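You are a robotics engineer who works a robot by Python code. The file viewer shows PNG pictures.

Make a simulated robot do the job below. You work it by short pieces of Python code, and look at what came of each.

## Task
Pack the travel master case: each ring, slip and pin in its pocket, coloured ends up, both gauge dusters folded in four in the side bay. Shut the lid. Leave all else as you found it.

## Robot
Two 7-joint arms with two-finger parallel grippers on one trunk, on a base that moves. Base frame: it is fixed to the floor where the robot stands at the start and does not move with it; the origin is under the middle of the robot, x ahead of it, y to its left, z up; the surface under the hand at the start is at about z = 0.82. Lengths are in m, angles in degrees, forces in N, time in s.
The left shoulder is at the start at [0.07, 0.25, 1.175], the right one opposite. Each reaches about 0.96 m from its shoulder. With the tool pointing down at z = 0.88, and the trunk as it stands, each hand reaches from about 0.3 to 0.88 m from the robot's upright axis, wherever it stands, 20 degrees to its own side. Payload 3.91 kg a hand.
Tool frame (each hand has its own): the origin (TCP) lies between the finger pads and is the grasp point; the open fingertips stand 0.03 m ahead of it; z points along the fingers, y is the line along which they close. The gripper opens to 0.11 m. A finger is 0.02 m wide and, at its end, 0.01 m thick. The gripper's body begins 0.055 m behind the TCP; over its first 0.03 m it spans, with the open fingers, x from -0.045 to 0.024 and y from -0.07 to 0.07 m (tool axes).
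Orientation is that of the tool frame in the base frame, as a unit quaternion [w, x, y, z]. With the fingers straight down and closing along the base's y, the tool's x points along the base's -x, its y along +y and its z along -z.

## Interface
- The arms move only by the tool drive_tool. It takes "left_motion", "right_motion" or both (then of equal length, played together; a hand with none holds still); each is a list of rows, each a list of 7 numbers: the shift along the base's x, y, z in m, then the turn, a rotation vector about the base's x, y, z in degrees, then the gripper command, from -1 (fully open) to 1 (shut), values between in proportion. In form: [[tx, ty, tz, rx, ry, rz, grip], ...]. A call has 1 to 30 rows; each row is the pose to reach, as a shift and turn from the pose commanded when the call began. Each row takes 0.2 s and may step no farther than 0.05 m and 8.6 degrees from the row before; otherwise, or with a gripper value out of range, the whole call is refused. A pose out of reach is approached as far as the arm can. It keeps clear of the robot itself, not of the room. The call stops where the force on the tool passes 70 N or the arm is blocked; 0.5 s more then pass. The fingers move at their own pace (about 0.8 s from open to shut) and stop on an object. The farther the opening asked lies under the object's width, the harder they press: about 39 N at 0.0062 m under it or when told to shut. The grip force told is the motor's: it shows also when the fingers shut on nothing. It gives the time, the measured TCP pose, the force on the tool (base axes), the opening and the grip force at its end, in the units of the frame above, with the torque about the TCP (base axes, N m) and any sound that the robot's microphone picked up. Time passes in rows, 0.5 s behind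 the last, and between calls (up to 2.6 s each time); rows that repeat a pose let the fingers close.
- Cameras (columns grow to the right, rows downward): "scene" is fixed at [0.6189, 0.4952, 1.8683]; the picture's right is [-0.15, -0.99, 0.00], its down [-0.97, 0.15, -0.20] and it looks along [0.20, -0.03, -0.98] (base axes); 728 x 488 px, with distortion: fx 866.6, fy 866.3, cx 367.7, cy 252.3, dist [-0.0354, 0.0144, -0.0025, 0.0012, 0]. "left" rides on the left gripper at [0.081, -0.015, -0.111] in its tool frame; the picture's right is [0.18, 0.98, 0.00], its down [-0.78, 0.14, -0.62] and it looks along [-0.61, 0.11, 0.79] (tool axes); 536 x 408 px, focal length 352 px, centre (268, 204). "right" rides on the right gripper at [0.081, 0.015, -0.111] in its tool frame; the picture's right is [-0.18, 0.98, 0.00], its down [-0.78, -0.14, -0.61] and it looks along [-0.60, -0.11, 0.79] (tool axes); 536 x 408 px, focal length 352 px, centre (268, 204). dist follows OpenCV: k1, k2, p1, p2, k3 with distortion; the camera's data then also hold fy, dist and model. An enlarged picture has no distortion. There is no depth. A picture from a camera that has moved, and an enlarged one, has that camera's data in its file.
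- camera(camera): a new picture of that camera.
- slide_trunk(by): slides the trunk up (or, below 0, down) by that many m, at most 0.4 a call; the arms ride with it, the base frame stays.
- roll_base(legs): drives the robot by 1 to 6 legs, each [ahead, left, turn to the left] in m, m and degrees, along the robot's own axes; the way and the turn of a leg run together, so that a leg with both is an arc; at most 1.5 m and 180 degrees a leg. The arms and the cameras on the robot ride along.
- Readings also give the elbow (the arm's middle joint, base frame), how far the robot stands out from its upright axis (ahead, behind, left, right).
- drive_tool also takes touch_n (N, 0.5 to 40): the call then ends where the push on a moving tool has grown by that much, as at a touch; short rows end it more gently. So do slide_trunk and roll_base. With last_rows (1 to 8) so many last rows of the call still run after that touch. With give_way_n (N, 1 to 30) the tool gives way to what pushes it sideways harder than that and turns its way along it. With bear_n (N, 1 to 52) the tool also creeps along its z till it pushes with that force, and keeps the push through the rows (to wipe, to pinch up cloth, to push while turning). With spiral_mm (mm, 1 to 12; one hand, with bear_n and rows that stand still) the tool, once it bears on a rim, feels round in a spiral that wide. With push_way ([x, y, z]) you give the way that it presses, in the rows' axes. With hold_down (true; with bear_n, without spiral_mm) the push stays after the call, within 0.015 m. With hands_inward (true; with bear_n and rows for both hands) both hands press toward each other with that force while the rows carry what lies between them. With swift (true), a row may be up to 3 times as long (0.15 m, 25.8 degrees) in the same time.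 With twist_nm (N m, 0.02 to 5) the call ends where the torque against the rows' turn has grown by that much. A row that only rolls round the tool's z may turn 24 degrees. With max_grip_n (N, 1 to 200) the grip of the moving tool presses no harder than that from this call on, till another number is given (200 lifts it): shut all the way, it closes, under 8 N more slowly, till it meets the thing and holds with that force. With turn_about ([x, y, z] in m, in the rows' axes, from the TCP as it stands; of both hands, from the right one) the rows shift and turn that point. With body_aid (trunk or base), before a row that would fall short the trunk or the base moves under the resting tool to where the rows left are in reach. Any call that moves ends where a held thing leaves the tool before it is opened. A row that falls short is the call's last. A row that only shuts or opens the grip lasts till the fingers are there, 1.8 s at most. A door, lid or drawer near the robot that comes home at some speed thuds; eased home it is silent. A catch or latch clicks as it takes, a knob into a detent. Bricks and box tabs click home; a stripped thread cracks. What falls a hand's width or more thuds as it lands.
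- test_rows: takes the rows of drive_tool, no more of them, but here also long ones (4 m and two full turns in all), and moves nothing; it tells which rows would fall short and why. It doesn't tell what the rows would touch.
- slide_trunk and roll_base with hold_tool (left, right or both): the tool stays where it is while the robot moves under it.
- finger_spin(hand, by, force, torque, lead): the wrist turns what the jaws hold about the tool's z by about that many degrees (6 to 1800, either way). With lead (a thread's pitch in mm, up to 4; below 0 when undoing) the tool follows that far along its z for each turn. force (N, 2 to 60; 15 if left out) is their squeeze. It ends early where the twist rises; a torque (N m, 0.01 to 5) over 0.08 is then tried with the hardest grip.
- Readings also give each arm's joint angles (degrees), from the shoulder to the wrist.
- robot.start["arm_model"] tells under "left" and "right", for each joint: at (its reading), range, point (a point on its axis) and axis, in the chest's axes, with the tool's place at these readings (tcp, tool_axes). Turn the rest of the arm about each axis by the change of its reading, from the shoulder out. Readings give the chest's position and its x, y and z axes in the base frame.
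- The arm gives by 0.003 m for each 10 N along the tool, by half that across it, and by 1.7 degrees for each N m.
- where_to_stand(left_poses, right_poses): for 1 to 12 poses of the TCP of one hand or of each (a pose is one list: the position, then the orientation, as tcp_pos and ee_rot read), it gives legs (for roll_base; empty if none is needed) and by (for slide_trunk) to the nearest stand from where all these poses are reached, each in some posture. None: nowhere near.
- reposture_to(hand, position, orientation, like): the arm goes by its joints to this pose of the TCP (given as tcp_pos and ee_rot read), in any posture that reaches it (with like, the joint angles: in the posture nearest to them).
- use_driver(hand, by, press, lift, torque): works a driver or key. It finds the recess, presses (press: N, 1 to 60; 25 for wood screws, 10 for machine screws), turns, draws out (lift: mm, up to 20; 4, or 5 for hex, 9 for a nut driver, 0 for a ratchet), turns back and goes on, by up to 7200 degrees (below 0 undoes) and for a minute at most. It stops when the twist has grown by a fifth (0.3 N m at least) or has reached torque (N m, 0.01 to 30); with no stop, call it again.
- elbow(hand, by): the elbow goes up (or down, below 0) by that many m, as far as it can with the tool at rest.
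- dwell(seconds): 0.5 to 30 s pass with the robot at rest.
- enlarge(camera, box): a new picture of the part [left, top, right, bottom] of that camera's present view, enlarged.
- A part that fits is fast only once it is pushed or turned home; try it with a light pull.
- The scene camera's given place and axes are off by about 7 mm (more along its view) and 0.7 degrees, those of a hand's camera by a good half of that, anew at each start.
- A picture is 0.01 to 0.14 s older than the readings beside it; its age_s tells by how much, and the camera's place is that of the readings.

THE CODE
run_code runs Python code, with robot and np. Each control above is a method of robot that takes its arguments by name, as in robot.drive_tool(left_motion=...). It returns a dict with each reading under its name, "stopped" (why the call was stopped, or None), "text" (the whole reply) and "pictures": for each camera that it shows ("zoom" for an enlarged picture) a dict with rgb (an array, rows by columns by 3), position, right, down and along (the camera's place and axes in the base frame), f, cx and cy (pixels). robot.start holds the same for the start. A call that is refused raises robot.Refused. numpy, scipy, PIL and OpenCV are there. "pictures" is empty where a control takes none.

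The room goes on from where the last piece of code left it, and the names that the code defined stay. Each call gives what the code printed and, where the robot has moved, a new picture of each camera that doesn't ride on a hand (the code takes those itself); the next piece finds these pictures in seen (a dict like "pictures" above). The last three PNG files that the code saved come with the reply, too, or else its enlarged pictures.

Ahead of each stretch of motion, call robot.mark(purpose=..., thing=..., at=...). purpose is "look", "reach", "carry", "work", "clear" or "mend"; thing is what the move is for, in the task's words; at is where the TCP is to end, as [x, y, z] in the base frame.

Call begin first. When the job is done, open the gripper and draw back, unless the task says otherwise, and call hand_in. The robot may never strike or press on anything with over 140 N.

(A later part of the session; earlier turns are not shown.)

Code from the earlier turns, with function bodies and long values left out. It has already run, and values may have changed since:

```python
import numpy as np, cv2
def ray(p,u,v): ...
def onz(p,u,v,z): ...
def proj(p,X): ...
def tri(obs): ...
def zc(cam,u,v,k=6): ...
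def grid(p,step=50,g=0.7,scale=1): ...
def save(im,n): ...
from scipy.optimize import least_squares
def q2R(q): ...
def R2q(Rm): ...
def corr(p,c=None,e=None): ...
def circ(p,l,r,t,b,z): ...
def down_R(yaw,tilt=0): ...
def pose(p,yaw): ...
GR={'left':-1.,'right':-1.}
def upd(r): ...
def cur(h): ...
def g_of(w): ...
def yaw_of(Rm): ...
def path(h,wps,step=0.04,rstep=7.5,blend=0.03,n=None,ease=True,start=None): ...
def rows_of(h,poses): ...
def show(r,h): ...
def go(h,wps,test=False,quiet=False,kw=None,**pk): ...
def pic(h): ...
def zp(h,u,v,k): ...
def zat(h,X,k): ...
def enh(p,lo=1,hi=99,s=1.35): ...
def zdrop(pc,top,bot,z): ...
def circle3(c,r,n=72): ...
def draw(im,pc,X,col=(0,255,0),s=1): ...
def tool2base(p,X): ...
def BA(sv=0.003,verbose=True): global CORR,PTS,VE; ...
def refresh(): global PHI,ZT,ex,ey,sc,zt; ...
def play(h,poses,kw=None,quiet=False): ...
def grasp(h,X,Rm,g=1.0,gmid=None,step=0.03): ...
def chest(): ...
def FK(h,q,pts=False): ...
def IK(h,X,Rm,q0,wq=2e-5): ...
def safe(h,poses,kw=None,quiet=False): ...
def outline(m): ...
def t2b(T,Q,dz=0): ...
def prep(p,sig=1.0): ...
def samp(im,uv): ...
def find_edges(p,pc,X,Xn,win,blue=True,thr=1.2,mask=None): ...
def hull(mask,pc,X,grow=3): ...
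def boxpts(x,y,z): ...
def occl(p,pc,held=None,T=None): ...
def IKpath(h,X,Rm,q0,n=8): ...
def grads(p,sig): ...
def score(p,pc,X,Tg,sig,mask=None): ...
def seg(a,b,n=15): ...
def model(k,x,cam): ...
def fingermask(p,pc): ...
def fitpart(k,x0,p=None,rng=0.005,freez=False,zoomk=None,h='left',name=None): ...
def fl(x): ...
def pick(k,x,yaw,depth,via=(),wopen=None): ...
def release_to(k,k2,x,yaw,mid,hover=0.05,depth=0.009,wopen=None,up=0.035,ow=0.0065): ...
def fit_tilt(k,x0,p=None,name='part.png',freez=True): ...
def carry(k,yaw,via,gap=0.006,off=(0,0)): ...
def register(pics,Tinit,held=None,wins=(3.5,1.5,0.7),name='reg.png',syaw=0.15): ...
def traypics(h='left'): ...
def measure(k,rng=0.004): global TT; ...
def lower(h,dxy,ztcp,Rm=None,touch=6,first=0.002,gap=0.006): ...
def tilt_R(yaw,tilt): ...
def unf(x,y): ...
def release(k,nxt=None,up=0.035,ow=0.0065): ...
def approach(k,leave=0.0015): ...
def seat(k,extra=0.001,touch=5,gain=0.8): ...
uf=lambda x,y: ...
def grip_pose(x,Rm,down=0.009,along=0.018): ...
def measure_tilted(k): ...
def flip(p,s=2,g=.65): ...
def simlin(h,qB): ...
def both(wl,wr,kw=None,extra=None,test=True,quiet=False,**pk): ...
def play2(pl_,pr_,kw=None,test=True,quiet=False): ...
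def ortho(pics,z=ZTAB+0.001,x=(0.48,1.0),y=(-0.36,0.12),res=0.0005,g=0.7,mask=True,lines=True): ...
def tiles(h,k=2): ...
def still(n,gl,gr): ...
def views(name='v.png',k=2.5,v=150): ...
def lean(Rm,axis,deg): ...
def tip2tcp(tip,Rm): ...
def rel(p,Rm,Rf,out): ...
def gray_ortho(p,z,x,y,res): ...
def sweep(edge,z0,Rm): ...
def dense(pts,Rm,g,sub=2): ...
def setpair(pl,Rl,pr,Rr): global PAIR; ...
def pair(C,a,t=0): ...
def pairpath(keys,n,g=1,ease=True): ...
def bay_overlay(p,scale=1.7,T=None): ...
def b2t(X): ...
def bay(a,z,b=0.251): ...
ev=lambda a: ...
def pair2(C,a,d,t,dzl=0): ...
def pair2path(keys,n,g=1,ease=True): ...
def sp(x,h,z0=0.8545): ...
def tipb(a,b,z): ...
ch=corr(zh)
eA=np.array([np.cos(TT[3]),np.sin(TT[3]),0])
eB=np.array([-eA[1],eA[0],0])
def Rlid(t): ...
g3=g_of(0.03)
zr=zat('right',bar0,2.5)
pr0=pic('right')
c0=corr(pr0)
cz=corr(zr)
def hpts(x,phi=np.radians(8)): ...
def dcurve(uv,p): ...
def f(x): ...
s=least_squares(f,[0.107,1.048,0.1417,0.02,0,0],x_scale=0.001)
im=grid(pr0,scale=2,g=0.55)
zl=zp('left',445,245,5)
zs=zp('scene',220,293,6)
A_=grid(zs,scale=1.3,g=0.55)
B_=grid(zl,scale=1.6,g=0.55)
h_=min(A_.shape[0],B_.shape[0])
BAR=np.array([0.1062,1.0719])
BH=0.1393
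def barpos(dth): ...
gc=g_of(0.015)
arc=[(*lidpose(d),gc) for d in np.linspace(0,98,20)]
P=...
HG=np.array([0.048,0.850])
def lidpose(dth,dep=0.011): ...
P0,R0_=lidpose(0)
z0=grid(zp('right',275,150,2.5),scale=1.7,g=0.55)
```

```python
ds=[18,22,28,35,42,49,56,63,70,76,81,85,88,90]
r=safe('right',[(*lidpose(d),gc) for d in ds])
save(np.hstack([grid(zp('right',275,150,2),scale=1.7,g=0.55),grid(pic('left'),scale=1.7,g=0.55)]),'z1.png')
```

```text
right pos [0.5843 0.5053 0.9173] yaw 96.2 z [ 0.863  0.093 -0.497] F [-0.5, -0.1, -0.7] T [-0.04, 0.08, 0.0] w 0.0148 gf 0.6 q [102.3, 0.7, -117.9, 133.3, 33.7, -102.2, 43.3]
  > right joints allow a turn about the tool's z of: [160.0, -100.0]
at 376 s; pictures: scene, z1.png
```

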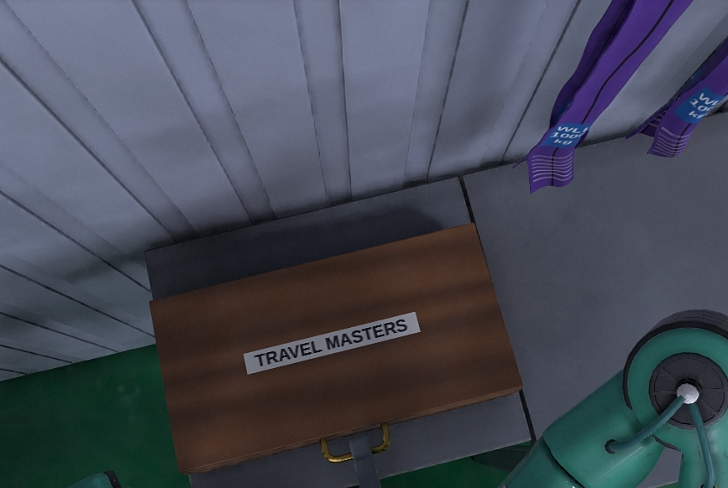

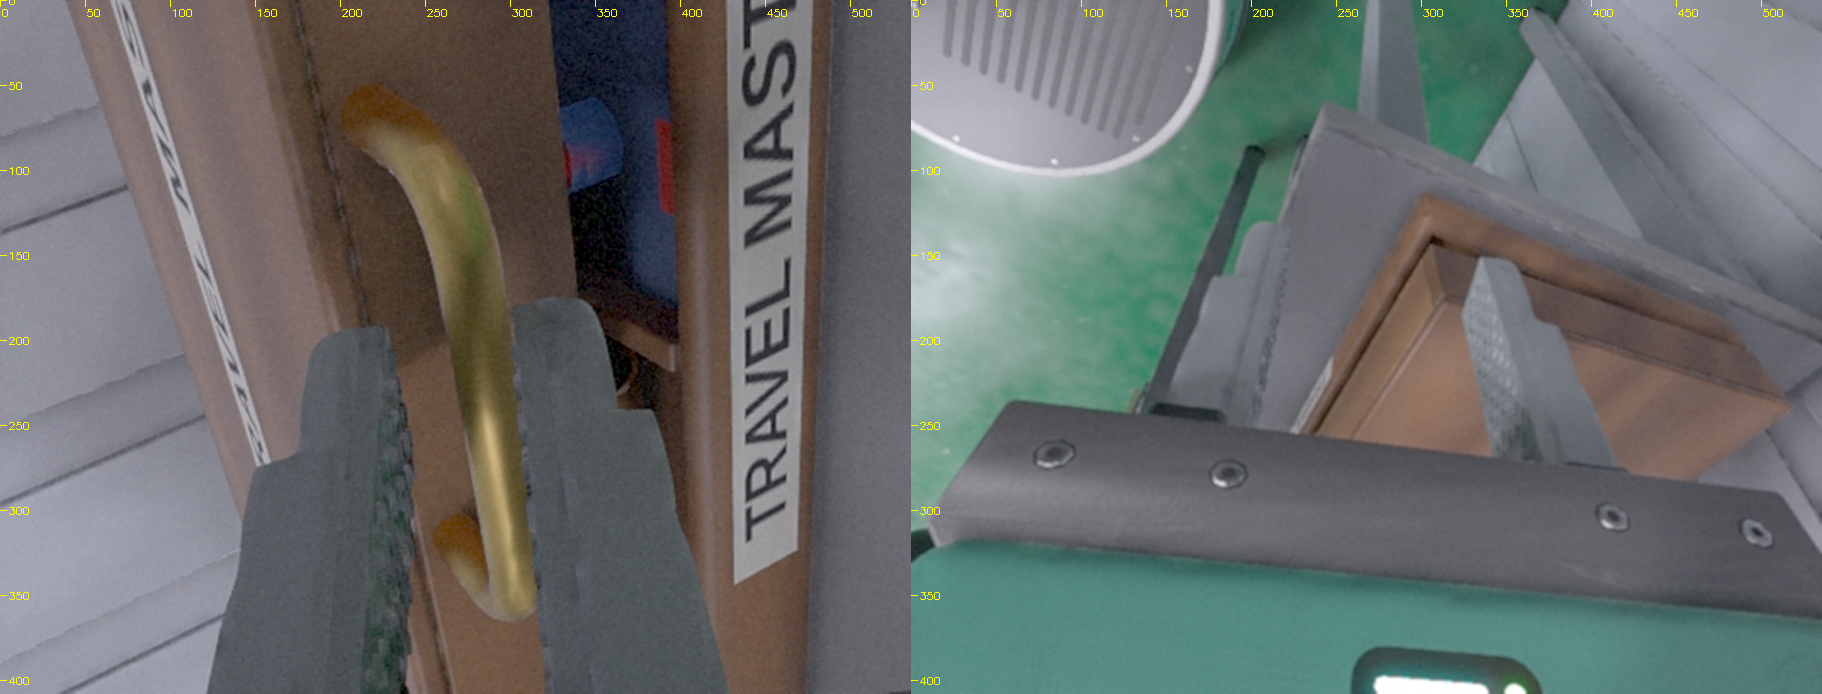

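```python
r=safe('right',[(*lidpose(d),gc) for d in(92,94,95.5,97,98.5,100,101.5)],kw=dict(touch_n=6))
save(np.hstack([grid(zp('right',300,150,2),scale=1.7,g=0.55),grid(zp('left',400,175,2.2),scale=1.7,g=0.55)]),'z1.png')
```

```text
right pos [0.5787 0.5051 0.8844] yaw 96.4 z [ 0.902  0.097 -0.421] F [0.9, 0.3, 0.8] T [-0.03, 0.04, -0.02] w 0.0148 gf 0.2 q [98.2, -3.3, -124.3, 131.7, 26.1, -107.3, 47.6]
STOPPED: stopped in row 6 (right hand): the force on the tool changed by as much as was asked; the commanded pose now lies on the row's line, as far along as the tool got
  > right joints allow a turn about the tool's z of: [230.0, -70.0]
  > heard: thud
  > stopped in row 6 (right hand): the force on the tool changed by as much as was asked; the commanded pose now lies on the row's line, as far along as the tool got
at 378 s; pictures: scene, z1.png
```

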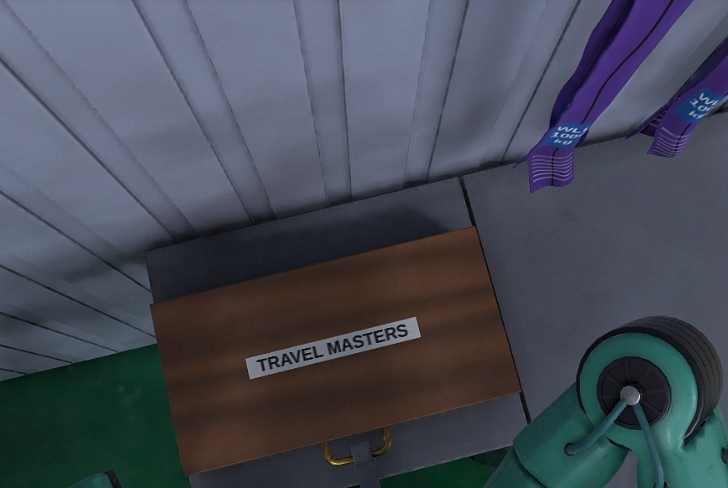

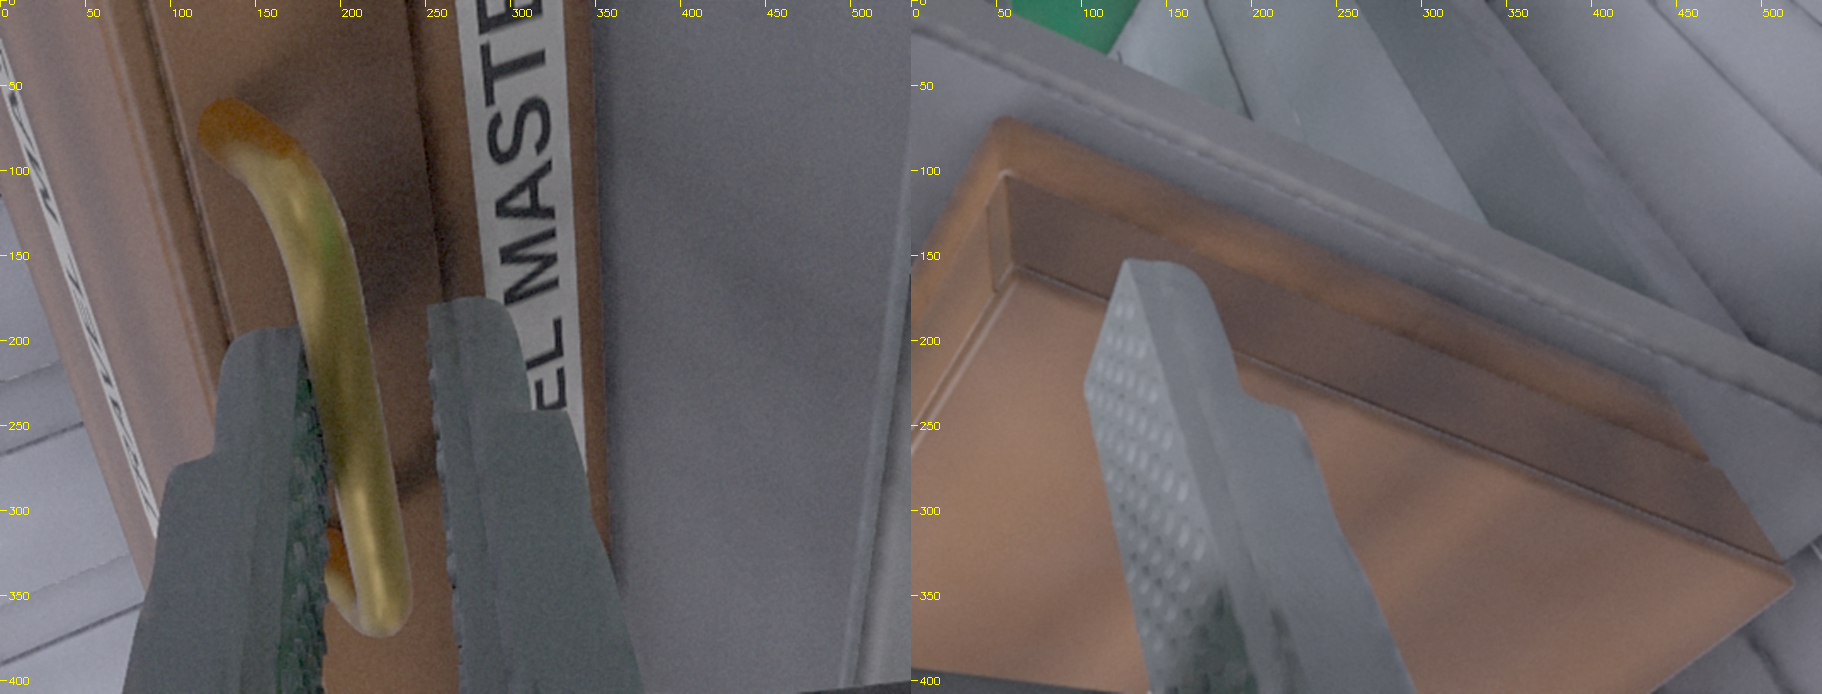

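```python
p0,R0=cur('right');pl_,Rl_=cur('left')
TRp=np.array([0.545,0.40,1.0])
robot.mark(purpose='clear',thing='lid handle',at=fl(TRp))
g35=g_of(0.032)
b=[(p0+[0,0,0.002],R0,g35),(p0+[0,0,0.003]-0.004*R0[:,2],R0,g35)];GR['right']=g35
wr=[(p0-0.035*R0[:,2]+[0,0,0.006],Rlid(60),g35,0.016),(p0+[-0.04,-0.03,0.07],Rlid(40),g_of(0.07)),(TRp,Rlid(15),-1)]
b+=path('right',wr,start=b[-1][:2])
a=path('left',[(pl_+[-0.01,0.0,0.02],Rl_,-1)],n=len(b))
r=play2(a,b)
save(np.hstack([grid(pic('left'),scale=1.7,g=0.55),grid(pic('right'),scale=1.7,g=0.55)]),'z1.png')
save(np.hstack([grid(zat('right',bay(-0.152,0.85,0.06),3),scale=1.7,g=0.55),grid(zat('left',bay(-0.10,0.85,0.338),4),scale=1.7,g=0.55)]),'z2.png')
```

```text
left pos [0.5501 0.7397 1.009 ] yaw -70.0 z [ 0.021 -0.078 -0.997] F [-0.2, 0.2, -0.3] T [-0.02, -0.04, 0.0] w 0.1082 gf 0.0 q [99.5, 68.8, -83.9, 135.9, 103.6, -93.2, -1.8]
right pos [0.5449 0.4002 1.0005] yaw 96.2 z [ 0.258  0.029 -0.966] F [-0.1, -0.2, 0.1] T [0.02, -0.01, 0.0] w 0.11 gf 0.0 q [108.8, 30.9, -93.9, 136.5, 90.2, -84.6, 9.4]
  > left joints allow a turn about the tool's z of: [170.0, -170.0]
  > right joints allow a turn about the tool's z of: [160.0, -180.0]
at 381 s; pictures: scene, z1.png, z2.png
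```

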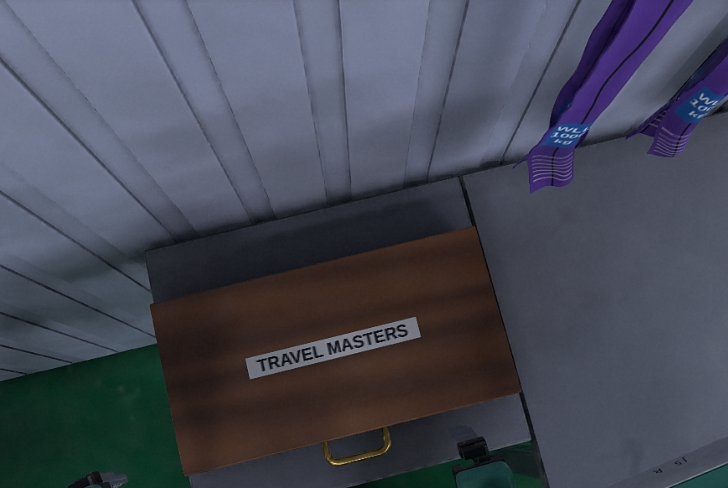

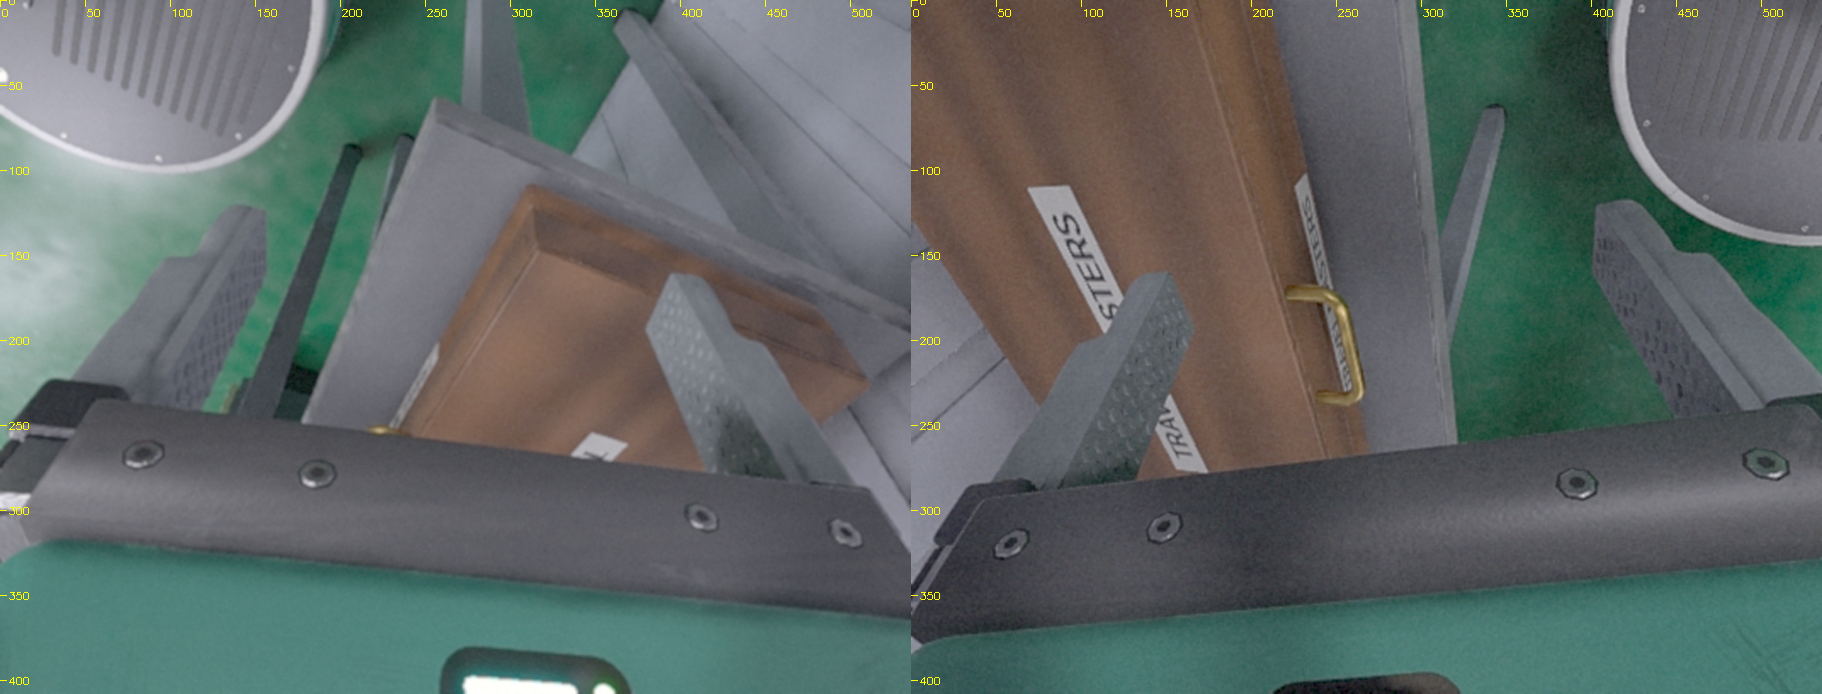

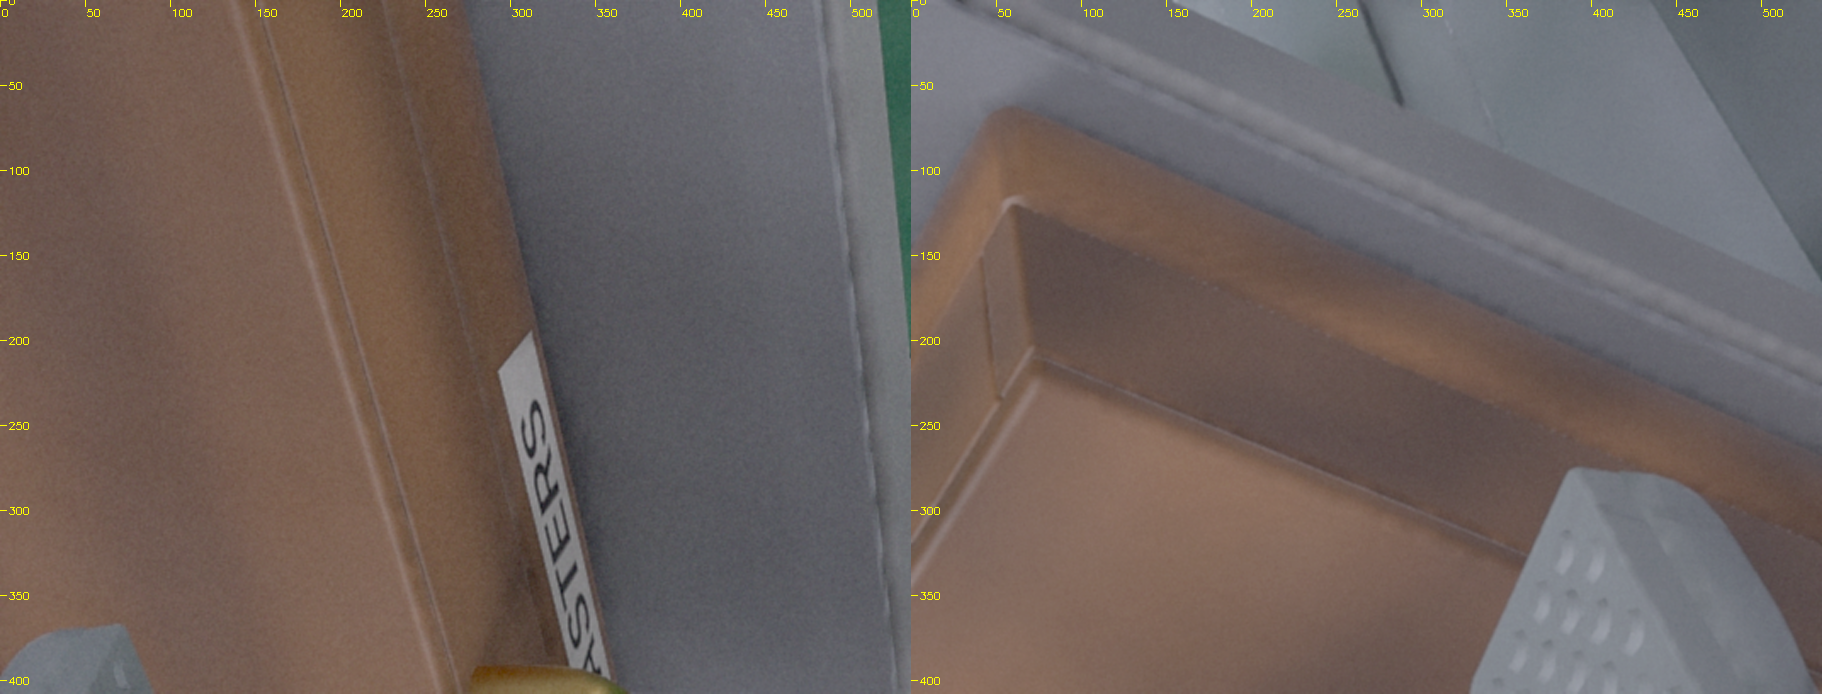

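Request:
hand_in()

```text
Handed in.
```

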